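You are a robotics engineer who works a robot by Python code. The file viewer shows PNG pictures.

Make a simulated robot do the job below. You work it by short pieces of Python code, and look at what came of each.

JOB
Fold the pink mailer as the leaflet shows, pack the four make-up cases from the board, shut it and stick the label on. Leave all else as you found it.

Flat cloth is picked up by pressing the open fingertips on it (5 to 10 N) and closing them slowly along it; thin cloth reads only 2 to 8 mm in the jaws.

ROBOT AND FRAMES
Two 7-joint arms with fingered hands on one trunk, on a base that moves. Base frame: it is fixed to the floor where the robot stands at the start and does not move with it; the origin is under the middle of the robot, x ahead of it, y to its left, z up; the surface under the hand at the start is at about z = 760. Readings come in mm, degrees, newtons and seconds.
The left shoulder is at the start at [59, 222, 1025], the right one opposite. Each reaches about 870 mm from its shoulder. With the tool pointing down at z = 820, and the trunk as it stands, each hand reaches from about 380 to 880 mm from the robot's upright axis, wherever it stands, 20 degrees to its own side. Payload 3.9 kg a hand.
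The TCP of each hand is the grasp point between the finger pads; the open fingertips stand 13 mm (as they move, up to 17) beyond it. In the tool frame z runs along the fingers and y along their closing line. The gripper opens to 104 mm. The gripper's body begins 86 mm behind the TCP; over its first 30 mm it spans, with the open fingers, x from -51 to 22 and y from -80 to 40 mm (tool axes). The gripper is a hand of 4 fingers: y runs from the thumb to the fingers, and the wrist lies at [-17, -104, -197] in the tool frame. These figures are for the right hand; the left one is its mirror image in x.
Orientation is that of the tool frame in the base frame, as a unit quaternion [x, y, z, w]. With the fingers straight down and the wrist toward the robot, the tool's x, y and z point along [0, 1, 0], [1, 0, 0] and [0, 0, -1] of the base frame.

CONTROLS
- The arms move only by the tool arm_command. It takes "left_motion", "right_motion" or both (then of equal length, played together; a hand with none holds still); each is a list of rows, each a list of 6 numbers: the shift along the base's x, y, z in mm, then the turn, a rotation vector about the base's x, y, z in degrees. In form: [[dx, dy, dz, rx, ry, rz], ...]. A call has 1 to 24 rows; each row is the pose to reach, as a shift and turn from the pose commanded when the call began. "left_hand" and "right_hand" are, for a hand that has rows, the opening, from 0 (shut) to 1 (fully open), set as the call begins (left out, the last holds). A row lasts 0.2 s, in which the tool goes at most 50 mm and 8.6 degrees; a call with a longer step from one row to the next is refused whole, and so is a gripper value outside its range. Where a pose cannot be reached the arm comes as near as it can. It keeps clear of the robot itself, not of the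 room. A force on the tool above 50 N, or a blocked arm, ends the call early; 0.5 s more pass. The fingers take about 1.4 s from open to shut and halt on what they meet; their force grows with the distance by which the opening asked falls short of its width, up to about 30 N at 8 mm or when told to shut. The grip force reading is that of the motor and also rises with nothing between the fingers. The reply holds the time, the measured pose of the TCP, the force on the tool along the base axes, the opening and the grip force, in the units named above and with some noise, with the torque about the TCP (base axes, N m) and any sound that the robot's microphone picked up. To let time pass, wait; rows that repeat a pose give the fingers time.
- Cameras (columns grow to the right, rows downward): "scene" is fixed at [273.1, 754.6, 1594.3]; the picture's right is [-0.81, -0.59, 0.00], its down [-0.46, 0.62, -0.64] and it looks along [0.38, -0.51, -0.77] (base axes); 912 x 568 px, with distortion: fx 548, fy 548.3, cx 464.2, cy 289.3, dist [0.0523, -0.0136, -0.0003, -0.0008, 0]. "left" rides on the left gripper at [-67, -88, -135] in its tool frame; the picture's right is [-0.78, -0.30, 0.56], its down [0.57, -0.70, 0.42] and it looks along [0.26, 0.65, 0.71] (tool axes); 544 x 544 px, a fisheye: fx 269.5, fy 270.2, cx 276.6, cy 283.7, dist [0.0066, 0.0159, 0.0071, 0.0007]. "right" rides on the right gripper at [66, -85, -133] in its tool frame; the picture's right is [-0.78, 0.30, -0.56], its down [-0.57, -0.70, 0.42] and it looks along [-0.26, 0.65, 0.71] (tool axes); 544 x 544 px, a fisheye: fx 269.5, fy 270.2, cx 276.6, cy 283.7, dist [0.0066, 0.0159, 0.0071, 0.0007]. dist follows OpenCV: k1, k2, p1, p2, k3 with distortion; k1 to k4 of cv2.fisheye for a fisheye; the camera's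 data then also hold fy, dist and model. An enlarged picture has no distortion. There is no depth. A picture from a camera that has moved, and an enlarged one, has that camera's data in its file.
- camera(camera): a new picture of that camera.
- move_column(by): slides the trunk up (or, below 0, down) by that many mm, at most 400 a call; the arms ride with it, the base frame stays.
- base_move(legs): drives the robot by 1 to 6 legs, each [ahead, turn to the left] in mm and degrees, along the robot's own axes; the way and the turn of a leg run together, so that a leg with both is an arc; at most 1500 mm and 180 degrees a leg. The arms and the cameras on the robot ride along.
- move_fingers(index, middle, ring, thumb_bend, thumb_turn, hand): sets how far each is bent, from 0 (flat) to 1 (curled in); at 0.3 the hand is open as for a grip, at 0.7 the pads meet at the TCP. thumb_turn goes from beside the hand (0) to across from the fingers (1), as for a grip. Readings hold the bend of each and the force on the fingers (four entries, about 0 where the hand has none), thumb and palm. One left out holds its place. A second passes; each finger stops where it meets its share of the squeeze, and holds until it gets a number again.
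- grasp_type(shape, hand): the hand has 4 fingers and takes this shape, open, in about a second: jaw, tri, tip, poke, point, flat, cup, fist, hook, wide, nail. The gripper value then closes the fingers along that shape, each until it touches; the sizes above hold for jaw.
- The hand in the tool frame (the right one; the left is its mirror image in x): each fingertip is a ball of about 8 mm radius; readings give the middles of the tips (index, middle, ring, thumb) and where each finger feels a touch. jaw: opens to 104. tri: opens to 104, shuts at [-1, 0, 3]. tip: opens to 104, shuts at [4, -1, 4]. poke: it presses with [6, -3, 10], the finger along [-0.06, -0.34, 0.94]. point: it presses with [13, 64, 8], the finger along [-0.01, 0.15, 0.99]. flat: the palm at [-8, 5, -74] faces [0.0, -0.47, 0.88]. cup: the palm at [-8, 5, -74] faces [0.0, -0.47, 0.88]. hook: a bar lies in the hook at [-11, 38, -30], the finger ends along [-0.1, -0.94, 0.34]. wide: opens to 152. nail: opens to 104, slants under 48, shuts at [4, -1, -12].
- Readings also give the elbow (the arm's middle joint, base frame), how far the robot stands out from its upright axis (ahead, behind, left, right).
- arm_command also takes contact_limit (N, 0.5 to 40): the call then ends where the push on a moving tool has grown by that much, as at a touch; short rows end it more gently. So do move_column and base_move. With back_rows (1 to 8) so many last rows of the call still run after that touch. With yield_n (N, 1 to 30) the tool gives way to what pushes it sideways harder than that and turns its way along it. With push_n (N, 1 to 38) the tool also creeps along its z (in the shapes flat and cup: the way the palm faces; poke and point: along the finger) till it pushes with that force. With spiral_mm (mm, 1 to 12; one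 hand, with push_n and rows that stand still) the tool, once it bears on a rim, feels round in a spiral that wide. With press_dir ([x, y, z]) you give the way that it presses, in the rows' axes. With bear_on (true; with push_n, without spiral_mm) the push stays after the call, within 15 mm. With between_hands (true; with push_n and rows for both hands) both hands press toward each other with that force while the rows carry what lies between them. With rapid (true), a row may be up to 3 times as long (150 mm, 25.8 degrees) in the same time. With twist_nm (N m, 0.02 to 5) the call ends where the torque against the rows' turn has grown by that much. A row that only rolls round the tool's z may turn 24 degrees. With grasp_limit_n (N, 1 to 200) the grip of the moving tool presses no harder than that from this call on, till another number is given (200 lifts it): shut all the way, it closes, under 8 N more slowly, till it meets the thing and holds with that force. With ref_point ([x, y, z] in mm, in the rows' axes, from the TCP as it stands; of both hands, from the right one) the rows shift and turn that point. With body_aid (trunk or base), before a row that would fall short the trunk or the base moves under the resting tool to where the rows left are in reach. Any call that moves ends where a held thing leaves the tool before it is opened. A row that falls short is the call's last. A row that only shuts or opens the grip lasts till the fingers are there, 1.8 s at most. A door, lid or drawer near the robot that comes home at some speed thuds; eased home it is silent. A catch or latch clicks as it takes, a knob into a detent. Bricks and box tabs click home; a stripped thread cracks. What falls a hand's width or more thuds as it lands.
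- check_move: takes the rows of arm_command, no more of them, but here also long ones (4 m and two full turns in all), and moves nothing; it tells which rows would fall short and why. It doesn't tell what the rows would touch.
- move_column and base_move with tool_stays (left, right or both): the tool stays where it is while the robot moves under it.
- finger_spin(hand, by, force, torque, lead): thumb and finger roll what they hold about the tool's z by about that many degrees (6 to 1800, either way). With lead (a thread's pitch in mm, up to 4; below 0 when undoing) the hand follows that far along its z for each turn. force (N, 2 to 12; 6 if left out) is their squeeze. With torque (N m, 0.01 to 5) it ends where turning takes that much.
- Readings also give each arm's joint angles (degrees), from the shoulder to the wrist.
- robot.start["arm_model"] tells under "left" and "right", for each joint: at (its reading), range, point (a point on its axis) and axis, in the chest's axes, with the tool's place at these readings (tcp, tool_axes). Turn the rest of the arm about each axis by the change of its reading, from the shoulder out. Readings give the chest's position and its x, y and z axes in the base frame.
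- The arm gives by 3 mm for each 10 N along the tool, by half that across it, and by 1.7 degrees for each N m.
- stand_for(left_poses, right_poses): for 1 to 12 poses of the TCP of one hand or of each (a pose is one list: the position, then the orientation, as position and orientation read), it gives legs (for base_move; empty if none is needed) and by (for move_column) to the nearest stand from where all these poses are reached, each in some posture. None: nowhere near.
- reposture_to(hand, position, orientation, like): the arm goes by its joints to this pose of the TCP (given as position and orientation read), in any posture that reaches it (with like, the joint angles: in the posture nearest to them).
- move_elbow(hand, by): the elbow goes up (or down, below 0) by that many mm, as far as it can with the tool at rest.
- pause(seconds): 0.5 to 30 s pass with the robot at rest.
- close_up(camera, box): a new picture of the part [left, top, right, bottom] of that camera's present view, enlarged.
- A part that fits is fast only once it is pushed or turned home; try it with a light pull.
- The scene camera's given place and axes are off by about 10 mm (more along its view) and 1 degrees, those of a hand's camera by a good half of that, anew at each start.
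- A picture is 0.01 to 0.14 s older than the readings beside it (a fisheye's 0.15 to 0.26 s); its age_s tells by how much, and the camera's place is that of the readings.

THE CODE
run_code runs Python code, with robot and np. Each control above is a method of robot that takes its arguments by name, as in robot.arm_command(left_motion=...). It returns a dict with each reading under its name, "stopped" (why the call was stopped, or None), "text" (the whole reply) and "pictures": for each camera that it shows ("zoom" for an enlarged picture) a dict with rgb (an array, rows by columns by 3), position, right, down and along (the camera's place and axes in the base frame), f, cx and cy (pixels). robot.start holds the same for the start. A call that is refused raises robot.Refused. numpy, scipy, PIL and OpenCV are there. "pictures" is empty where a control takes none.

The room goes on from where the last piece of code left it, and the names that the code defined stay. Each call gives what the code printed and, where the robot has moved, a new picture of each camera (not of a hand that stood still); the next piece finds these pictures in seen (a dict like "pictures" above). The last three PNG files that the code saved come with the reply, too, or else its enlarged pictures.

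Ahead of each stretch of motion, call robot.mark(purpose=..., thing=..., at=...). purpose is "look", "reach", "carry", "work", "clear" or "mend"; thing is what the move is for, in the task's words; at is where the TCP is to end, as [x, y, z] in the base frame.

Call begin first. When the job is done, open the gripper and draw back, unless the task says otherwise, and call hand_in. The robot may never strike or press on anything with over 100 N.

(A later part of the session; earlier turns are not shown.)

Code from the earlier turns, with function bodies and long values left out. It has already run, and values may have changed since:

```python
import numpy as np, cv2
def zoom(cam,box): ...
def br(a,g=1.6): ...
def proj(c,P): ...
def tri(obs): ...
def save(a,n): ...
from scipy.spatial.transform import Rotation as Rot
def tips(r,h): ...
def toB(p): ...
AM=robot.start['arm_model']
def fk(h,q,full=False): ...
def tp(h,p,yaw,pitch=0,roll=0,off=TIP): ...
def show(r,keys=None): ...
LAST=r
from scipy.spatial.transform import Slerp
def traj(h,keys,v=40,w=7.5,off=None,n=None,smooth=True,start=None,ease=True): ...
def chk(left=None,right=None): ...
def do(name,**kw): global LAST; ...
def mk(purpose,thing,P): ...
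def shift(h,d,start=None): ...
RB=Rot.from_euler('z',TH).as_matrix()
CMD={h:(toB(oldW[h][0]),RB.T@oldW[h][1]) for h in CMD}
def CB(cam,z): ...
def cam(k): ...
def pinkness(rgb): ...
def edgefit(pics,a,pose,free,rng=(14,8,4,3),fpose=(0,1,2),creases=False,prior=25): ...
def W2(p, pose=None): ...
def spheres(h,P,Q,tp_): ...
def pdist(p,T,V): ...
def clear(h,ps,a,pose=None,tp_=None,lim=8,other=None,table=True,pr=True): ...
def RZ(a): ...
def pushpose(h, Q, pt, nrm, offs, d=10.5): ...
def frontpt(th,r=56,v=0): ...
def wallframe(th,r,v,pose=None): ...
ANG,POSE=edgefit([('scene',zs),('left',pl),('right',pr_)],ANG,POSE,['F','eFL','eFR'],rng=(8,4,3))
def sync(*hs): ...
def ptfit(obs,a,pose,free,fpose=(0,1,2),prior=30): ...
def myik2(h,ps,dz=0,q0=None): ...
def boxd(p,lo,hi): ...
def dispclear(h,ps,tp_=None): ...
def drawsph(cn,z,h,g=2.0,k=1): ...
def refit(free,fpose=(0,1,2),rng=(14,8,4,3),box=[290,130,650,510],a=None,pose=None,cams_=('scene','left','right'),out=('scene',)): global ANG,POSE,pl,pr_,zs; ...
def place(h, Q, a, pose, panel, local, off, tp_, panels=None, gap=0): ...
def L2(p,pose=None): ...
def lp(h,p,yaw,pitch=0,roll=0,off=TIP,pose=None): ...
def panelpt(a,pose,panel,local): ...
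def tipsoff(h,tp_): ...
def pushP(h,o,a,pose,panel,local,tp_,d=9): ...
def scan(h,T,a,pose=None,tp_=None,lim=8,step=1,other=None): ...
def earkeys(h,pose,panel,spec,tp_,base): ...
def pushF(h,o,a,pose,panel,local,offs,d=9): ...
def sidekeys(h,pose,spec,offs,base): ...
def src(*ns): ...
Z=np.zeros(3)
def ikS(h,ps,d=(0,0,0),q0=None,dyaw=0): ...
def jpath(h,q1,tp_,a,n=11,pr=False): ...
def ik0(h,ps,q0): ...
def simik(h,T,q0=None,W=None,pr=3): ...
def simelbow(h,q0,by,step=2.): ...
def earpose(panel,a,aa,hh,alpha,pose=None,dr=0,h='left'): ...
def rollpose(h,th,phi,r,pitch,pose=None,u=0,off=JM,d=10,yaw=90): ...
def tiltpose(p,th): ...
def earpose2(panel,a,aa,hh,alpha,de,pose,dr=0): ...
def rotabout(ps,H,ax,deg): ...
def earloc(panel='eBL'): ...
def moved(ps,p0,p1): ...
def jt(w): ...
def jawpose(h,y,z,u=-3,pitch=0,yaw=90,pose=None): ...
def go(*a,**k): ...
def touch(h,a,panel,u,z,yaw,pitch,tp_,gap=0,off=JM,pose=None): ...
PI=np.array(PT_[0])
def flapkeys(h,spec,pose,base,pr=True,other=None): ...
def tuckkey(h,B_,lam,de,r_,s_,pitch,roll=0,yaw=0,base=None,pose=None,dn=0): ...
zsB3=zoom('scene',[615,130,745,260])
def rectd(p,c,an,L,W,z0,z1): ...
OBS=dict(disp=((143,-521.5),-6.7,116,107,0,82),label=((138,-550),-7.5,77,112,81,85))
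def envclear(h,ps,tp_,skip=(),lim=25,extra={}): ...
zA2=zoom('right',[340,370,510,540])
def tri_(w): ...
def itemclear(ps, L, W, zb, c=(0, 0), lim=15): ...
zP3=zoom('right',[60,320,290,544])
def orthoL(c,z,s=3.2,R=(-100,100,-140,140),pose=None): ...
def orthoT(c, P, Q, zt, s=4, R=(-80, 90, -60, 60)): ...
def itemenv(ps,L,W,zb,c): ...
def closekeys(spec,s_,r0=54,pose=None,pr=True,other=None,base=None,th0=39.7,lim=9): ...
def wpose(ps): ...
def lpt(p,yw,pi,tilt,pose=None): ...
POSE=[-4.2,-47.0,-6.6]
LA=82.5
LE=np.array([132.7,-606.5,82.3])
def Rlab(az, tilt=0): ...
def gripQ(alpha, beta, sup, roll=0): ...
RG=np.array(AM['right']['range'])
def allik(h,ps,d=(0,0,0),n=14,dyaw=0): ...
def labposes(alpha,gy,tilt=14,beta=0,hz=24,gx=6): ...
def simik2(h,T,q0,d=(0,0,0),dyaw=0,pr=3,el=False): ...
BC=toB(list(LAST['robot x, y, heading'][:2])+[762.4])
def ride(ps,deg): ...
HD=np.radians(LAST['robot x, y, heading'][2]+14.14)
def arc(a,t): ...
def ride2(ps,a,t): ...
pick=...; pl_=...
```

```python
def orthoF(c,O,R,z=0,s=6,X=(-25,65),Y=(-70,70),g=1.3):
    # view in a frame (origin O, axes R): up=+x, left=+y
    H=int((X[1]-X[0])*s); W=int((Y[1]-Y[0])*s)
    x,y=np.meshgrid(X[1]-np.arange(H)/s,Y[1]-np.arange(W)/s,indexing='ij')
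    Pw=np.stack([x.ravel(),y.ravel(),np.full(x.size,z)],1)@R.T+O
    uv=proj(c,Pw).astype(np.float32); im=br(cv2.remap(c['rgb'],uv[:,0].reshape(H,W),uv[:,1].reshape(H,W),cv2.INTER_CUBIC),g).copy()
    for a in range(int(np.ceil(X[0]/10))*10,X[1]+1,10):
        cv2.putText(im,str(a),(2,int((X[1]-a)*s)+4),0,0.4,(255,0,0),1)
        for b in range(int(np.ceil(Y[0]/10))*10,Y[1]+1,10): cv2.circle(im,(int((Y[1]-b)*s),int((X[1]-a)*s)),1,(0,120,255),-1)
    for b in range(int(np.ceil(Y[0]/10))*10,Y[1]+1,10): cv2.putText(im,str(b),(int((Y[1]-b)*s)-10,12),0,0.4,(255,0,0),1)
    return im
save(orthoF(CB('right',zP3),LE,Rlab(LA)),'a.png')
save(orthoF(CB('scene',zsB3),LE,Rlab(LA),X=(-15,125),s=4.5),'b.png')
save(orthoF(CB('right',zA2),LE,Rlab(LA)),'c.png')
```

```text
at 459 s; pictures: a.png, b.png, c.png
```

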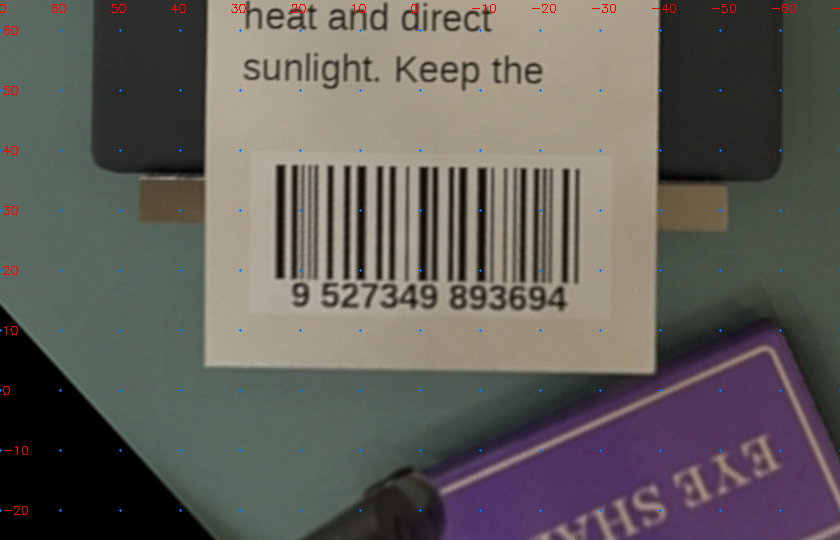

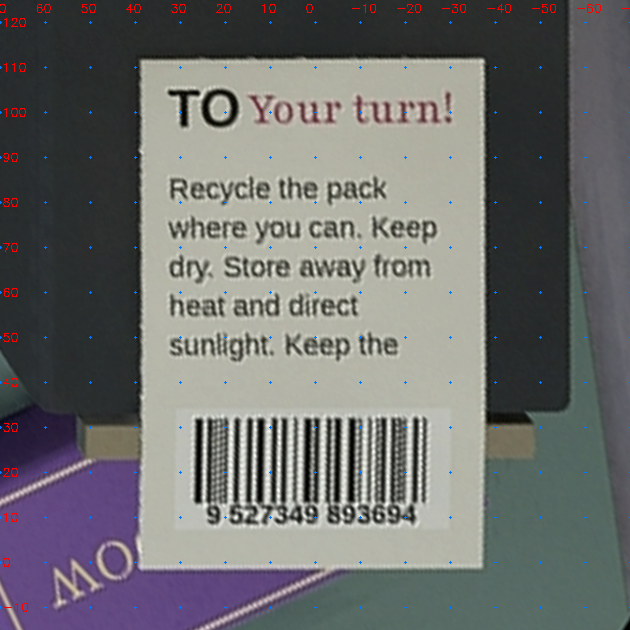

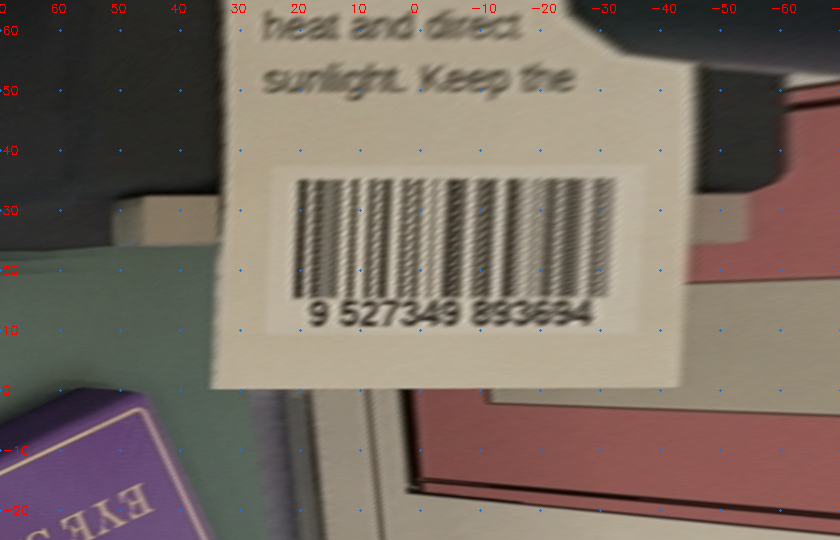

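```python
def gripose(alpha,gx,gy,O=None,az=None,tilt=0,dz=-1.5):
    Rl=Rlab(LA if az is None else az,tilt); Q=Rl@gripQ(alpha,0,1); O=LE if O is None else O
    return (O+Rl@np.array([gx,gy,dz])-Q@np.array([0,0,3.]),Q)
ALPHA=-22; PICK=gripose(ALPHA,8.3,3); ap=np.array([np.cos(np.radians(48)),np.sin(np.radians(48)),0]); PRE=(PICK[0]-48*ap,PICK[1])
OBS['leaf']=((345,-500),-15,60,420,0,330); OBS['board']=((92,-545),0,310,355,0,5.5); OBS['label']=((140,-550.5),-7.5,76,113,82,83)
print(envclear('right',PRE,tri_(1.0),lim=40)); print(envclear('right',PICK,tri_(0.3),lim=40))
AC=dict(ANG)
sync('left')
KL=[shift('left',(0,0,22)),lpt((-35,70,135),-48,-18,-2),lpt((0,170,140),-36,-25,0)]
TL=traj('left',KL,v=30,w=6,off=PI); ql=simik('left',TL,pr=5)
def fkB(h,q,d=(0,0,0),dyaw=0):
    Rc=RZ(dyaw)@RB.T@np.array(LAST['chest axes']).T; pc=toB(LAST['chest position'])+np.array(d,float); p,R=fk(h,q); return (pc+Rc@p,Rc@R)
DZ=-130
for tgt,yw,pi in(((60,-300,170),85,-20),((20,-330,190),70,-30),((0,-400,220),80,-40)):
    RU=tp('right',tgt,yw,pi,0,off=Z); KR=[shift('right',(12,-8,22)),RU]; TR=traj('right',KR,v=30,w=6); qr=simik('right',TR,pr=0)[-1]
    for k in np.linspace(0,1,8)[1:]: qr=simik2('right',[RU],qr,(0,0,DZ*k),pr=0)[-1]
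    qp,e,m=ikS('right',PRE,(0,0,DZ),[39,67,-61,41,-26,74,-111]); print(tgt,qr.round(),qp.round(),round(e))
    for t in np.linspace(0,1,9):
        ps=fkB('right',qr+(qp-qr)*t,(0,0,DZ)); print('   ',ps[0].round(),ps[1][:,2].round(1),envclear('right',ps,tri_(0.64),lim=50))
```

```text
mdip-board:2
mtip-disp:10 rdip-label:7 mpip-board:18
    4 [-32, 57, 4, 125, 94, -38, -54] e0
    8 [-30, 51, 12, 113, 104, -40, -62] e0
(60, -300, 170) [ 67.  67. -63.  98. 138. -54. -64.] [  39.   64.  -59.   37.  -29.   76. -111.] 0
    [  60. -300.  170.] [ 0.   0.3 -0.9] 
    [ 182. -405.  148.] [ 0.5  0.1 -0.9] 
    [ 262. -526.  168.] [ 0.8 -0.2 -0.6] mtip-leaf:23
    [ 298. -624.  215.] [ 0.9 -0.4 -0.2] idip-leaf:-10
    [ 299. -676.  263.] [ 0.9 -0.4  0.2] idip-leaf:-10
    [ 279. -680.  282.] [ 0.9 -0.1  0.5] idip-leaf:-10
    [ 244. -657.  252.] [0.8 0.3 0.5] itip-leaf:-1
    [ 187. -636.  177.] [0.7 0.7 0.3] mdip-label:32
    [  97. -636.   81.] [ 0.5  0.9 -0. ] mtip-disp:49 mtip-label:41 mpip-board:11
(20, -330, 190) [ 53.  85. -54. 115. 148. -36. -66.] [  39.   64.  -59.   37.  -29.   76. -111.] 0
    [  20. -330.  190.] [ 0.2  0.5 -0.9] 
    [ 140. -445.  176.] [ 0.6  0.1 -0.8] 
    [ 217. -565.  202.] [ 0.8 -0.2 -0.5] 
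    [ 250. -656.  250.] [ 0.9 -0.4 -0.1] mtip-leaf:1
    [ 254. -699.  294.] [ 0.9 -0.3  0.3] itip-leaf:-8
    [ 241. -695.  306.] [ 0.8 -0.1  0.5] itip-leaf:-7
    [ 216. -666.  269.] [0.8 0.3 0.5] itip-leaf:24
    [ 172. -640.  186.] [0.7 0.7 0.3] mdip-label:41
    [  97. -636.   81.] [ 0.5  0.9 -0. ] mtip-disp:49 mtip-label:41 mpip-board:11
(0, -400, 220) [ 38.  84. -38. 100. 164. -62. -84.] [  39.   64.  -59.   37.  -29.   76. -111.] 0
    [   0. -401.  219.] [ 0.1  0.6 -0.8] 
    [ 102. -522.  149.] [ 0.5  0.2 -0.9] th10-disp:41 th10-label:41
    [ 169. -665.  135.] [ 0.7 -0.3 -0.7] itip-label:41
    [ 201. -779.  173.] [ 0.8 -0.6 -0.3] mdip-leaf:41
    [ 213. -830.  233.] [ 0.8 -0.6  0.2] 
    [ 217. -811.  273.] [ 0.8 -0.3  0.5] 
    [ 209. -745.  259.] [0.8 0.2 0.5] mtip-leaf:33
    [ 174. -676.  185.] [0.7 0.6 0.3] 
    [  97. -636.   81.] [ 0.5  0.9 -0. ] mtip-disp:49 mtip-label:41 mpip-board:11
at 459 s; pictures: none, as the robot has not moved
```

```python
PRE2=(PICK[0]+[-135,-50,45],RZ(-8)@PICK[1])
for tgt,yw,pi in(((0,-330,175),65,-20),((-20,-380,170),60,-10)):
    RU=tp('right',tgt,yw,pi,0,off=Z); KR=[shift('right',(12,-8,22)),tp('right',(75,-250,115),85,-20,0,off=Z),RU]; TR=traj('right',KR,v=32,w=6); qr=simik('right',TR,pr=0)[-1]; print(len(TR),qr.round())
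    scan('right',TR,AC,tp_=tri_(0.64),lim=8)
    for k in np.linspace(0,1,8)[1:]: qr=simik2('right',[RU],qr,(0,0,DZ*k),pr=0)[-1]
    qpre,e,m=ikS('right',PRE,(0,0,DZ),[39,67,-61,41,-26,74,-111]); qp=simik2('right',traj('right',[PRE2],start=PRE,v=20),qpre,(0,0,DZ),pr=0)[-1]; print(tgt,qr.round(),qp.round())
    for t in np.linspace(0,1,9):
        ps=fkB('right',qr+(qp-qr)*t,(0,0,DZ)); print('   ',ps[0].round(),ps[1][:,2].round(1),envclear('right',ps,tri_(0.64),lim=60))
```

```text
9 [ 56.  79. -77. 117. 130. -20. -60.]
0 idip-B:7 idip-lid:8
(0, -330, 175) [ 69.  90. -73. 126. 132. -27. -46.] [   8.   94.  -44.   78.  -12.   58. -112.]
    [   0. -330.  175.] [ 0.1  0.3 -0.9] 
    [  87. -416.  174.] [ 0.5  0.1 -0.8] 
    [ 144. -504.  192.] [ 0.8 -0.1 -0.6] 
    [ 170. -577.  222.] [ 0.9 -0.2 -0.3] 
    [ 172. -625.  248.] [ 1.  -0.2  0. ] 
    [ 154. -645.  257.] [ 1.  -0.   0.3] 
    [ 120. -647.  239.] [0.9 0.3 0.3] 
    [  68. -644.  192.] [0.8 0.6 0.2] 
    [  -6. -651.  126.] [ 0.6  0.8 -0. ] mpip-board:56
10 [ 69.  86. -93. 123. 112. -17. -38.]
(-20, -380, 170) [ 79.  97. -85. 131. 121. -31. -33.] [   8.   94.  -44.   78.  -12.   58. -112.]
    [ -20. -380.  170.] [ 0.1  0.2 -1. ] 
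    [  65. -453.  177.] [ 0.5 -0.  -0.9] 
    [ 124. -524.  200.] [ 0.7 -0.2 -0.6] 
    [ 156. -583.  230.] [ 0.9 -0.3 -0.3] 
    [ 163. -620.  253.] [ 1.  -0.2  0. ] 
    [ 149. -637.  258.] [ 1.  -0.   0.2] 
    [ 118. -640.  237.] [0.9 0.3 0.3] 
    [  67. -641.  190.] [0.8 0.6 0.2] 
    [  -6. -651.  126.] [ 0.6  0.8 -0. ] mpip-board:56
at 459 s; pictures: none, as the robot has not moved
```

```python
RU=tp('right',(0,-330,175),65,-20,0,off=Z); KR=[shift('right',(12,-8,22)),tp('right',(75,-250,115),85,-20,0,off=Z),RU]
TL=traj('left',KL,v=30,w=6,off=PI,n=10); TR=traj('right',KR,v=32,w=6,n=10)
mk('clear','mailer (lid shut)',TL[-1][0])
r=go(left=TL,right=TR)
zs=zoom('scene',[400,240,620,440]); save(br(zs['rgb']),'a.png'); zShut=zs
save(orthoL(CB('scene',zs),73),'b.png')
```

```text
left tcpB [-17.4 171.3 111.6] idx [ 16.1 122.8 137. ] F [ 0.3 -0.1 -0.5] w 95.9 ff [0.0, 0.1, 0.1, 0.0, 0.1, 0.0] q [-30, 52, 12, 113, 104, -40, -61]
right tcpB [   0.9 -331.6  174.5] idx [   8.  -292.4  184.1] F [ 0.1 -0.1  0.3] w 64.2 ff [0.1, 0.0, 0.0, 0.0, 0.0, 0.0] q [55, 79, -76, 117, 130, -20, -60]
t 461.8 stopped None chest [25.8, 312.0, 1265.8] ["left joints allow a turn about the tool's z of: [170.0, -20.0]", "right joints allow a turn about the tool's z of: [10.0, -170.0]"]
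at 462 s; pictures: scene, right, left, a.png, b.png
```

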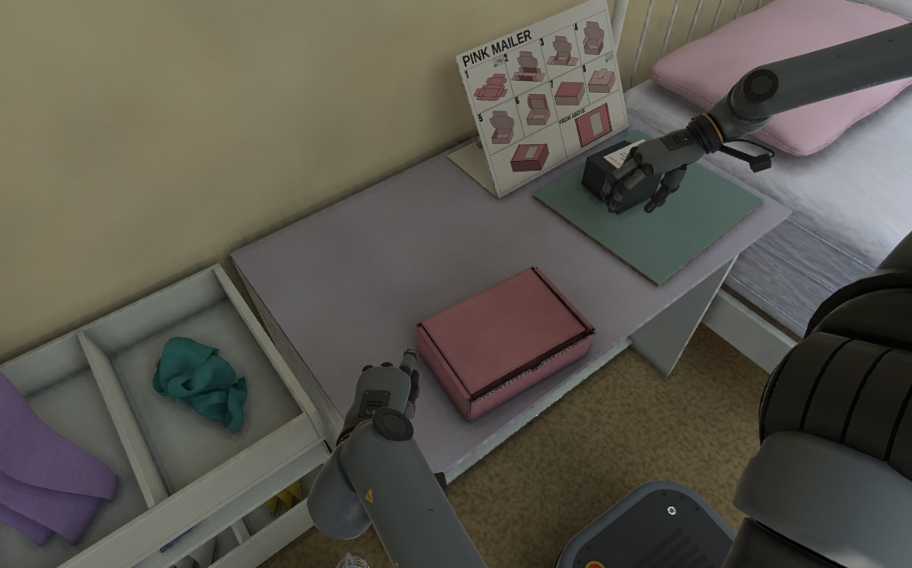

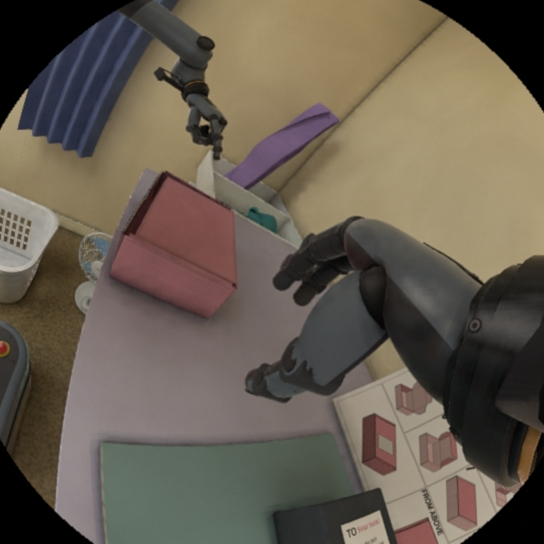

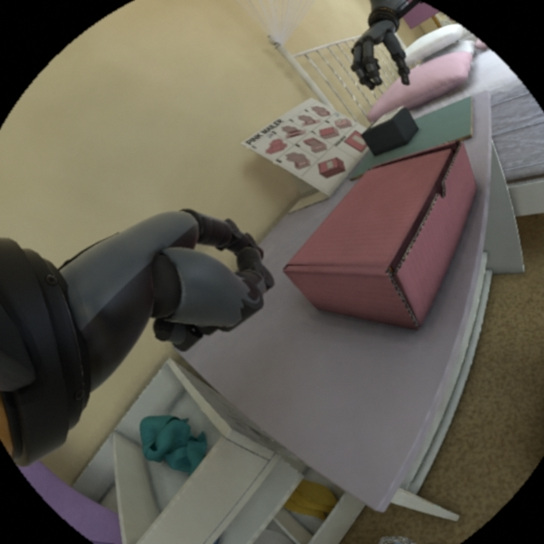

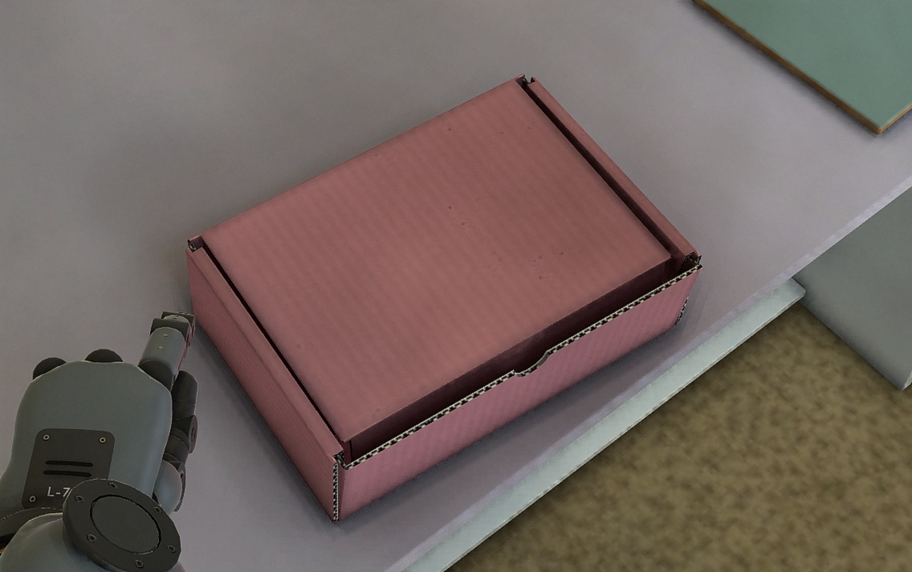

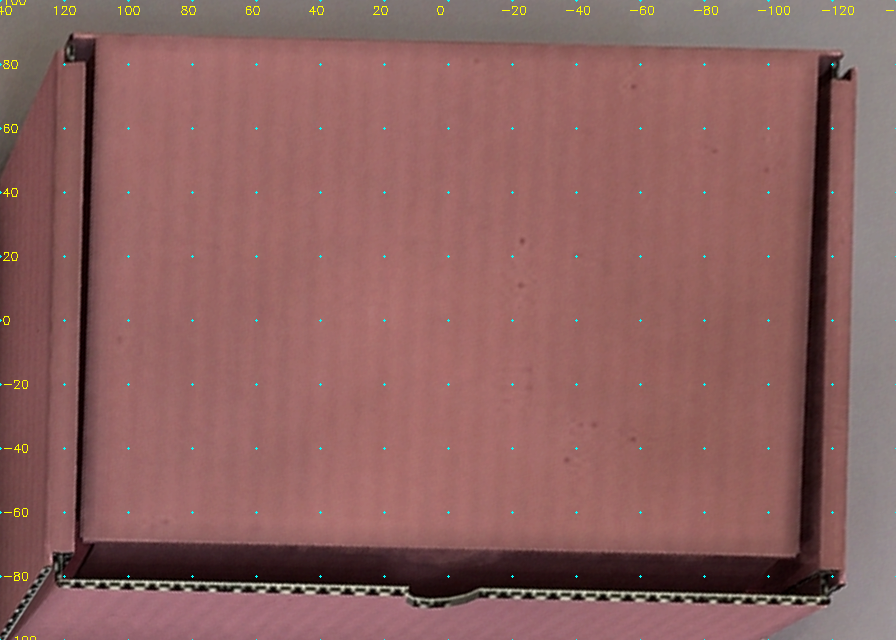

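```python
POSE=[-4.3,-47.5,-7.8]
mk('reach','label',PRE2[0])
r=do('move_column',by=-130,tool_stays='both'); show(r); sync()
qr=np.array(r['right_joint angles']); qpre,e,m=ikS('right',PRE,q0=[39,67,-61,41,-26,74,-111]); qp=simik2('right',traj('right',[PRE2],start=PRE,v=20),qpre,pr=0)[-1]; print(qpre.round(),e,qp.round())
ok=True
for t in np.linspace(0,1,13):
    ps=fkB('right',qr+(qp-qr)*t); s=envclear('right',ps,tri_(0.64),lim=40); print('   ',ps[0].round(),s); ok&=(s=='')
if ok and not r['stopped']:
    p_,q_=wpose(PRE2); r=do('reposture_to',hand='right',position=p_,orientation=q_,like=qp.tolist()); show(r); CMD['right']=PRE2
    T=traj('right',[PRE],v=22); simik('right',T); chk(right=T+[PICK])
```

```text
left tcpB [-17.9 171.  113.4] idx [ 15.5 122.5 138.8] F [0.3 0.8 0. ] w 95.9 ff [0.0, 0.1, 0.0, 0.0, 0.0, 0.0] q [-39, 60, 30, 127, 105, -44, -44]
right tcpB [   0.8 -331.1  177.3] idx [   7.8 -291.8  186.9] F [0.2 0.3 0.2] w 64.2 ff [0.0, 0.0, 0.0, 0.0, 0.0, 0.1] q [68, 90, -72, 126, 133, -27, -47]
t 464.2 stopped None chest [26.3, 310.2, 1134.5] []
[  39.   65.  -59.   38.  -29.   75. -111.] 4.2376990871878164e-13 [   7.   94.  -43.   79.  -12.   58. -112.]
    [   1. -332.  175.] 
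    [  62. -389.  171.] 
    [ 110. -449.  177.] 
    [ 144. -507.  191.] 
    [ 164. -559.  210.] 
    [ 173. -600.  230.] 
    [ 171. -628.  247.] 
    [ 161. -644.  256.] 
    [ 144. -650.  254.] 
    [ 120. -649.  239.] 
    [  88. -646.  211.] 
    [  46. -645.  172.] 
    [  -6. -650.  126.] 
left tcpB [-17.7 170.7 113.1] idx [ 15.7 122.2 138.5] F [-0.7 -0.3 -0.1] w 95.9 ff [0.1, 0.0, 0.0, 0.1, 0.0, 0.0] q [-39, 60, 30, 127, 105, -43, -44]
right tcpB [  -6.2 -651.6  126.5] idx [   4.7 -654.5   87. ] F [-0.2 -0.1  0.3] w 64.2 ff [0.1, 0.0, 0.1, 0.0, 0.1, 0.1] q [6, 94, -43, 79, -12, 58, -112]
t 467.8 stopped None chest [25.7, 309.3, 1133.8] []
    2 [21, 82, -49, 65, -23, 64, -108] e0
    5 [36, 67, -57, 43, -29, 73, -110] e0
    6 [38, 65, -58, 38, -29, 75, -111] e0
check: every row is in reach
right fingertips at the last pose, as now bent (base frame): [[524.0, -270.0, 803.0], [509.0, -255.0, 803.0], [455.0, -284.0, 850.0], [516.0, -264.0, 884.0]]
at 468 s; pictures: scene, right
```

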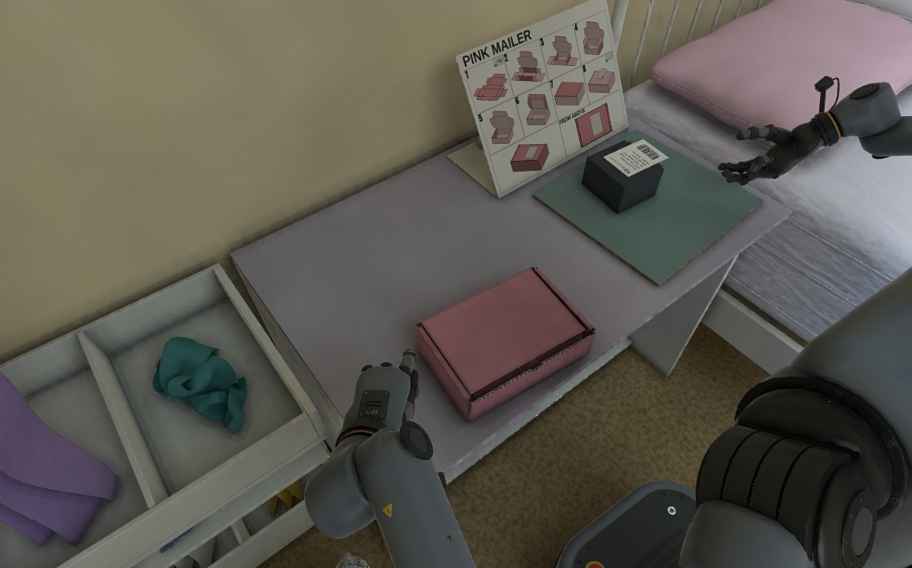

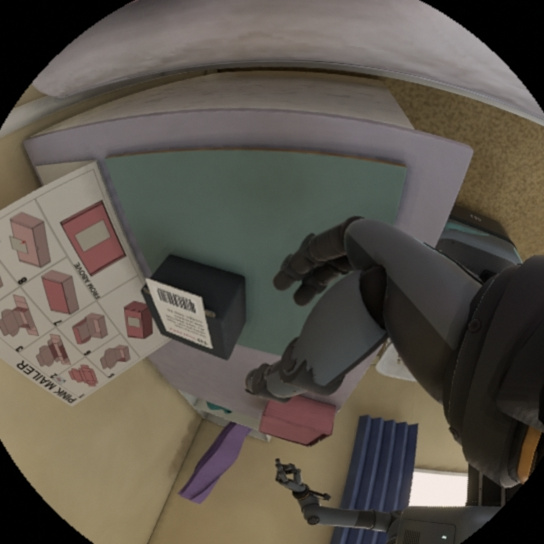

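```python
zE0=zoom('right',[130,240,260,370])
PRE=(PICK[0]-36*ap,PICK[1])
T=traj('right',[(PRE[0]+[-45,-14,8],RZ(-2)@PRE[1]),PRE],v=22); print([envclear('right',ps,tri_(0.4),lim=20) for ps in T])
mk('reach','label',PICK[0])
r=go(right=T,right_hand=0.3); print(r['right_fingertips'])
zE=zoom('right',[170,230,330,400]); zS=zoom('scene',[630,125,710,185])
def marks(c,im,pts,col=(0,255,255)):
    im=br(im).copy()
    for p in proj(c,np.array(pts)): cv2.circle(im,(int(round(p[0])),int(round(p[1]))),3,col,-1)
    return im
Rl=Rlab(LA); LC=[LE+Rl@[x,y,0] for x,y in((0,38),(0,-38),(113,-38),(113,38))]
tt=toB(tips(r,'right'))[[0,1,3]]
save(marks(CB('right',zE),zE['rgb'],list(tt)+LC,(255,0,0)),'a.png'); save(marks(CB('scene',zS),zS['rgb'],list(tt)+LC,(255,0,0)),'b.png')
save(orthoF(CB('right',zE),LE,Rl,X=(-40,50)),'c.png')
```

```text
['', '', '', '', 'mpip-board:20', 'mpip-board:16', 'mpip-board:16']
left tcpB [-17.4 170.7 113.6] idx [ 16.  122.2 139. ] F [-0.4  0.1  0.4] w 95.9 ff [0.0, 0.0, 0.0, 0.0, 0.0, 0.0] q [-39, 60, 30, 127, 105, -43, -44]
right tcpB [ 105.7 -624.6   81.6] idx [ 114.9 -625.7   58.4] F [ 0.6 -0.7  0.6] w 31.0 ff [0.0, 0.1, 0.0, 0.0, 0.0, 0.1] q [39, 64, -58, 38, -30, 75, -110]
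t 469.5 stopped None chest [26.0, 309.3, 1133.8] ["right joints allow a turn about the tool's z of: [10.0, -60.0]"]
[[8.6, 23.2, 3.6], [-11.0, 23.4, 4.0], [-29.5, -6.8, -54.1], [-0.9, -24.0, 2.9]]
at 469 s; pictures: scene, right, a.png, b.png, c.png
```

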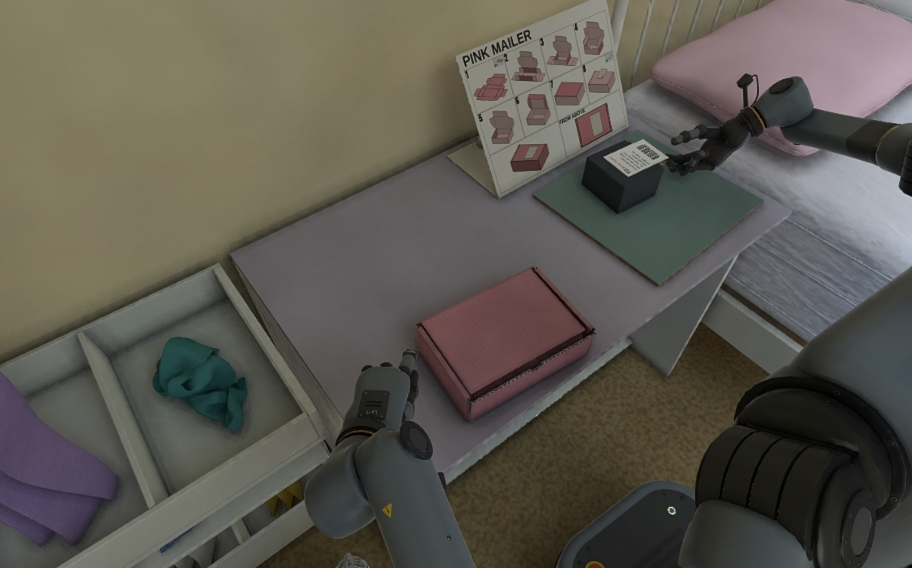

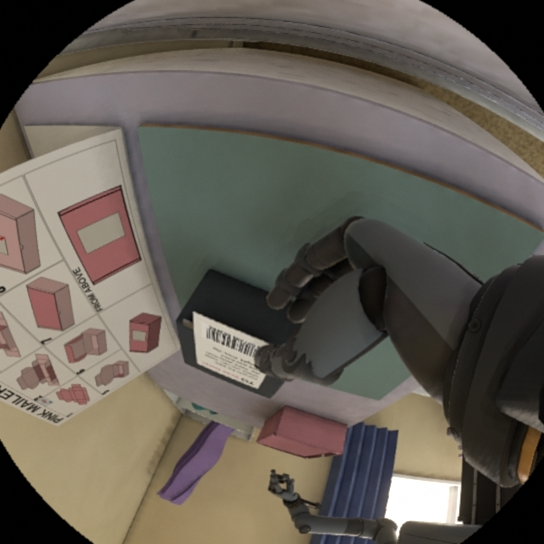

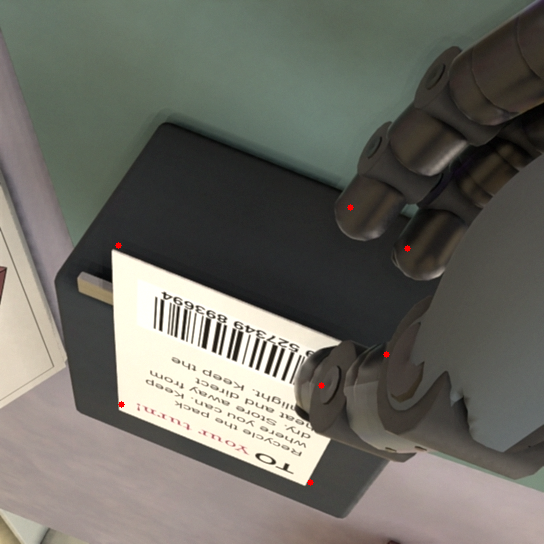

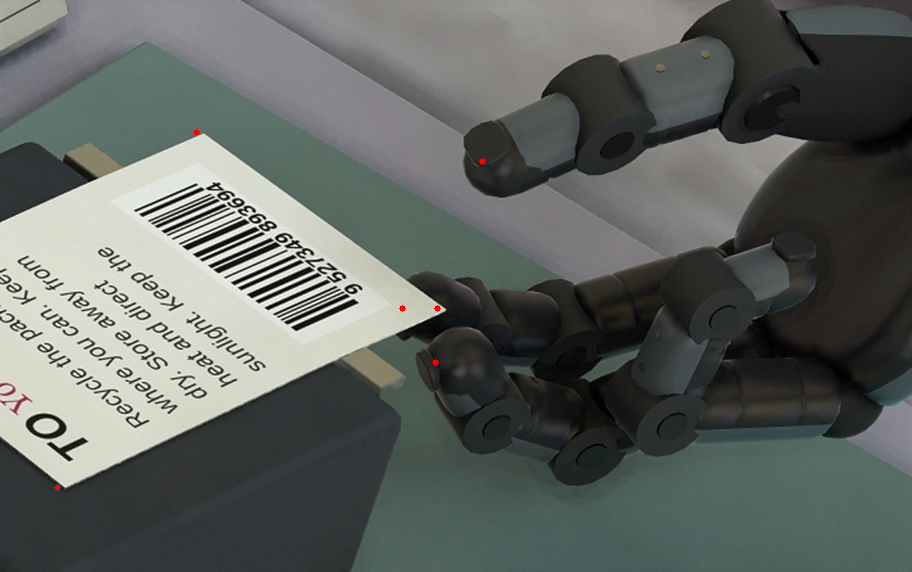

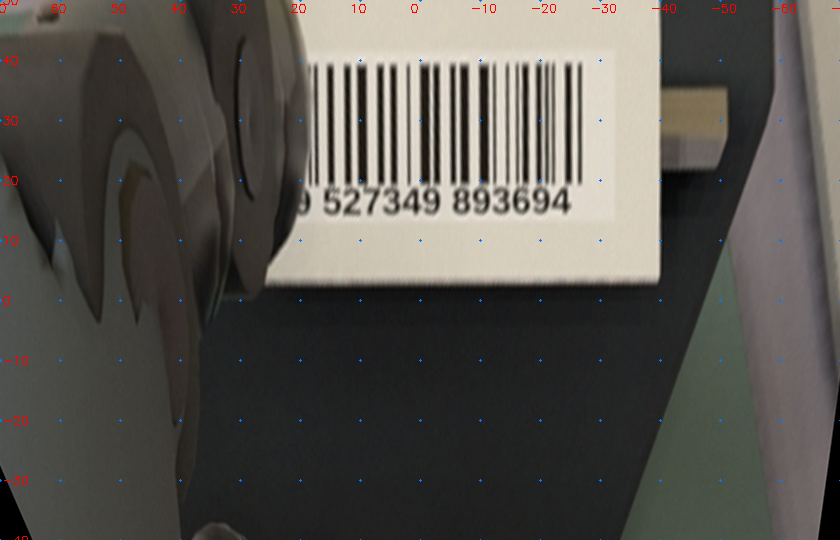

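```python
p,e=tri([(CB('scene',zS),(204,133)),(CB('right',zE),(112,251))]); print(Rl.T@(p-LE),e)
PICK=gripose(ALPHA,10.3,2)
T=traj('right',[PICK],v=6); r=go(right=T,contact_limit=2.5)
zE=zoom('right',[200,250,340,400]); zS=zoom('scene',[630,125,710,185])
tt=toB(tips(r,'right'))[[0,1,3]]; print(((tt-LE)@Rl).round(1))
save(marks(CB('right',zE),zE['rgb'],list(tt)+LC,(255,0,0)),'a.png'); save(marks(CB('scene',zS),zS['rgb'],list(tt)+LC,(255,0,0)),'b.png')
```

```text
[ -0.4 -37.2   1.5] [1.3742434987572272, 1.3742434987572911]
left tcpB [-17.5 170.5 113.8] idx [ 16.  122.  139.2] F [ 0.3 -0.  -0.2] w 95.9 ff [0.1, 0.0, 0.0, 0.0, 0.1, 0.0] q [-39, 60, 30, 127, 105, -43, -44]
right tcpB [ 130.6 -598.8   80.9] idx [ 140.4 -600.    56.7] F [0.6 0.  0.3] w 31.5 ff [0.0, 0.1, 0.1, 0.1, 0.0, 0.0] q [42, 61, -58, 38, -32, 72, -107]
t 471.6 stopped None chest [25.8, 309.3, 1133.8] ["right joints allow a turn about the tool's z of: [10.0, -60.0]"]
[[  7.5  -6.8 -25.6]
 [ 15.3  11.7 -24.8]
 [  9.9   2.2  24.1]]
at 472 s; pictures: scene, right, a.png, b.png
```

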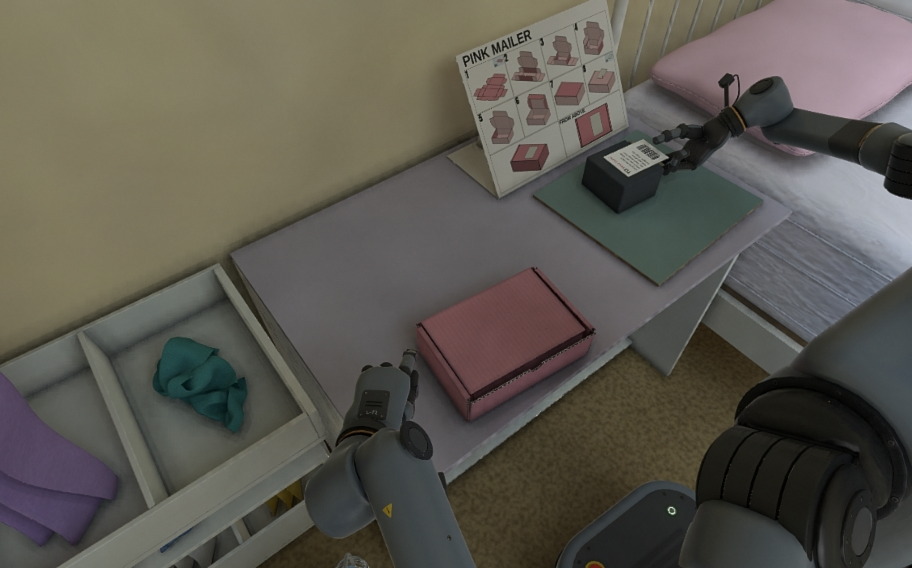

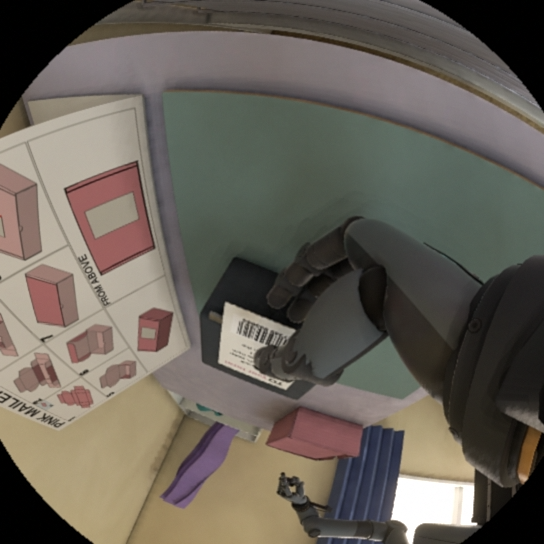

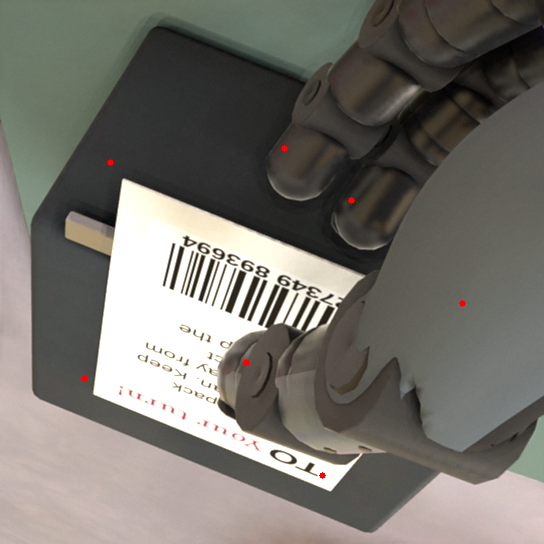

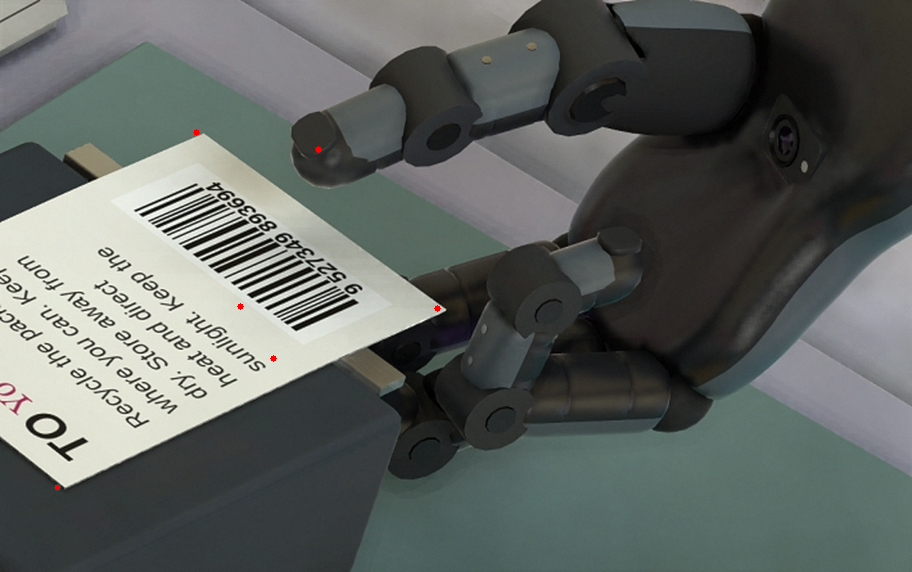

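```python
mk('work','pinch the label',PICK[0])
r=go(right=[CMD['right']]*4,right_hand=0.0,grasp_limit_n=10); print(r['right_fingertips'],r.get('right_touch'),r['right_ft_torque'])
zE=zoom('right',[200,250,340,400]); zS=zoom('scene',[605,115,705,190])
tt=toB(tips(r,'right'))[[0,1,3]]; print(((tt-LE)@Rl).round(1))
save(marks(CB('right',zE),zE['rgb'],LC,(255,0,0)),'a.png'); save(marks(CB('scene',zS),zS['rgb'],LC,(255,0,0)),'b.png')
```

```text
left tcpB [-17.4 170.5 113.8] idx [ 16.  122.  139.2] F [-0.  -0.2 -0.4] w 95.9 ff [0.0, 0.0, 0.1, 0.0, 0.1, 0.0] q [-39, 60, 30, 127, 105, -43, -44]
right tcpB [ 130.7 -599.1   80.5] idx [ 139.5 -599.5   75.6] F [-0.3 -0.5  0.7] w 0.0 ff [4.3, 4.8, 0.0, 0.1, 9.3, 0.1] q [42, 61, -58, 38, -32, 72, -108]
t 473.9 stopped None chest [25.9, 309.2, 1133.8] ["right joints allow a turn about the tool's z of: [10.0, -60.0]"]
[[7.8, 4.9, 4.0], [-10.3, 5.5, 3.7], [-29.9, -6.6, -61.0], [-0.1, -8.0, 2.5]] [[7.4, -0.8, 3.9], [-10.9, -0.9, 3.9], None, [0.7, -0.1, 3.3]] [-0.04, -0.01, -0.03]
[[ 7.9 -5.8 -6.7]
 [14.4 11.1 -7.3]
 [ 9.4  2.1  6.2]]
at 474 s; pictures: scene, right, a.png, b.png
```

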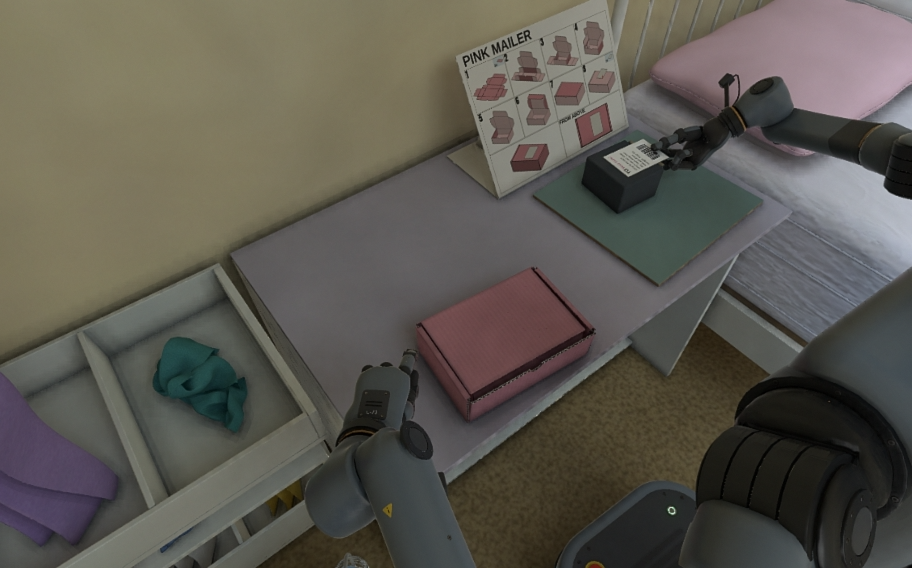

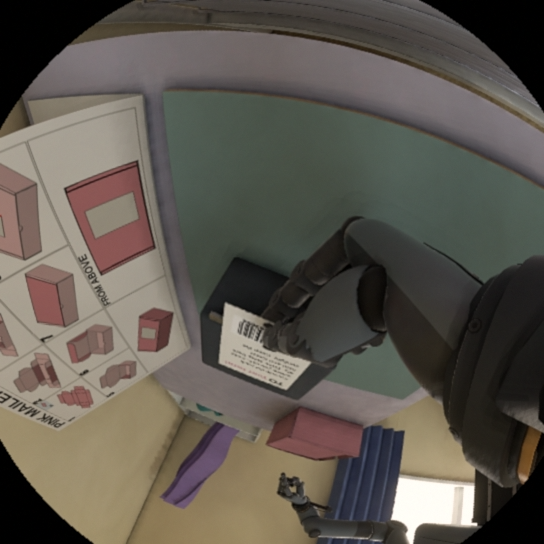

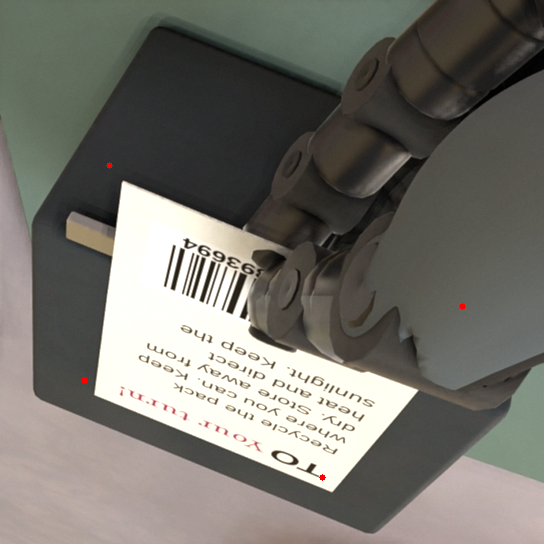

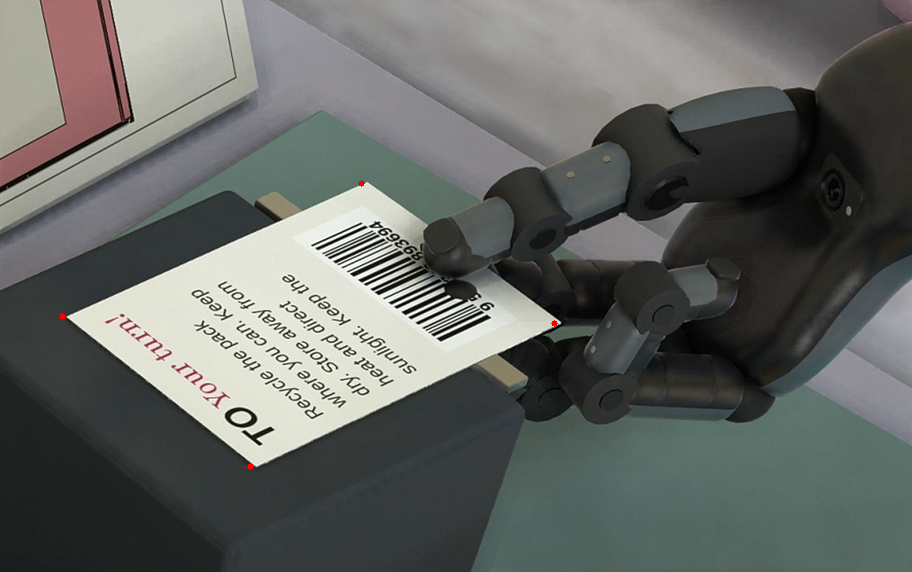

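```python
FE=LE+Rl@[113,0,0]; st=CMD['right']
p1=rotabout(st,FE,Rl[:,1],8); p1=(p1[0]+Rl@[-4,0,6],p1[1]); print(p1[0]-st[0])
mk('work','peel the label off the dispenser',p1[0])
r=go(right=traj('right',[p1],v=4,ease=False),contact_limit=7); print(r['right_fingertips'],r.get('right_touch'),r['right_ft_torque'])
zE=zoom('right',[200,250,340,400]); zS=zoom('scene',[580,115,705,215])
save(br(zE['rgb']),'a.png'); save(marks(CB('scene',zS),zS['rgb'],LC,(255,0,0)),'b.png')
```

```text
[-0.4 -3.2 20.7]
left tcpB [-17.5 170.5 113.9] idx [ 15.9 121.9 139.3] F [0.6 0.1 0.1] w 95.9 ff [0.0, 0.0, 0.0, 0.0, 0.0, 0.0] q [-39, 60, 30, 127, 105, -43, -44]
right tcpB [ 129.1 -602.3  101. ] idx [ 137.8 -603.4   96.1] F [0.3 0.2 0.7] w 0.0 ff [4.9, 4.3, 0.0, 0.0, 9.5, 0.0] q [43, 68, -59, 48, -38, 67, -102]
t 475.5 stopped None chest [25.6, 309.3, 1133.8] ["right joints allow a turn about the tool's z of: [20.0, -70.0]"]
[[7.8, 4.9, 4.0], [-10.8, 3.4, 4.3], [-29.8, -4.7, -64.1], [-0.1, -8.0, 2.5]] [[6.8, -1.2, 3.1], [-10.9, -1.3, 4.3], None, [-0.2, -1.3, 2.8]] [0.04, -0.03, -0.05]
at 476 s; pictures: scene, right, a.png, b.png
```

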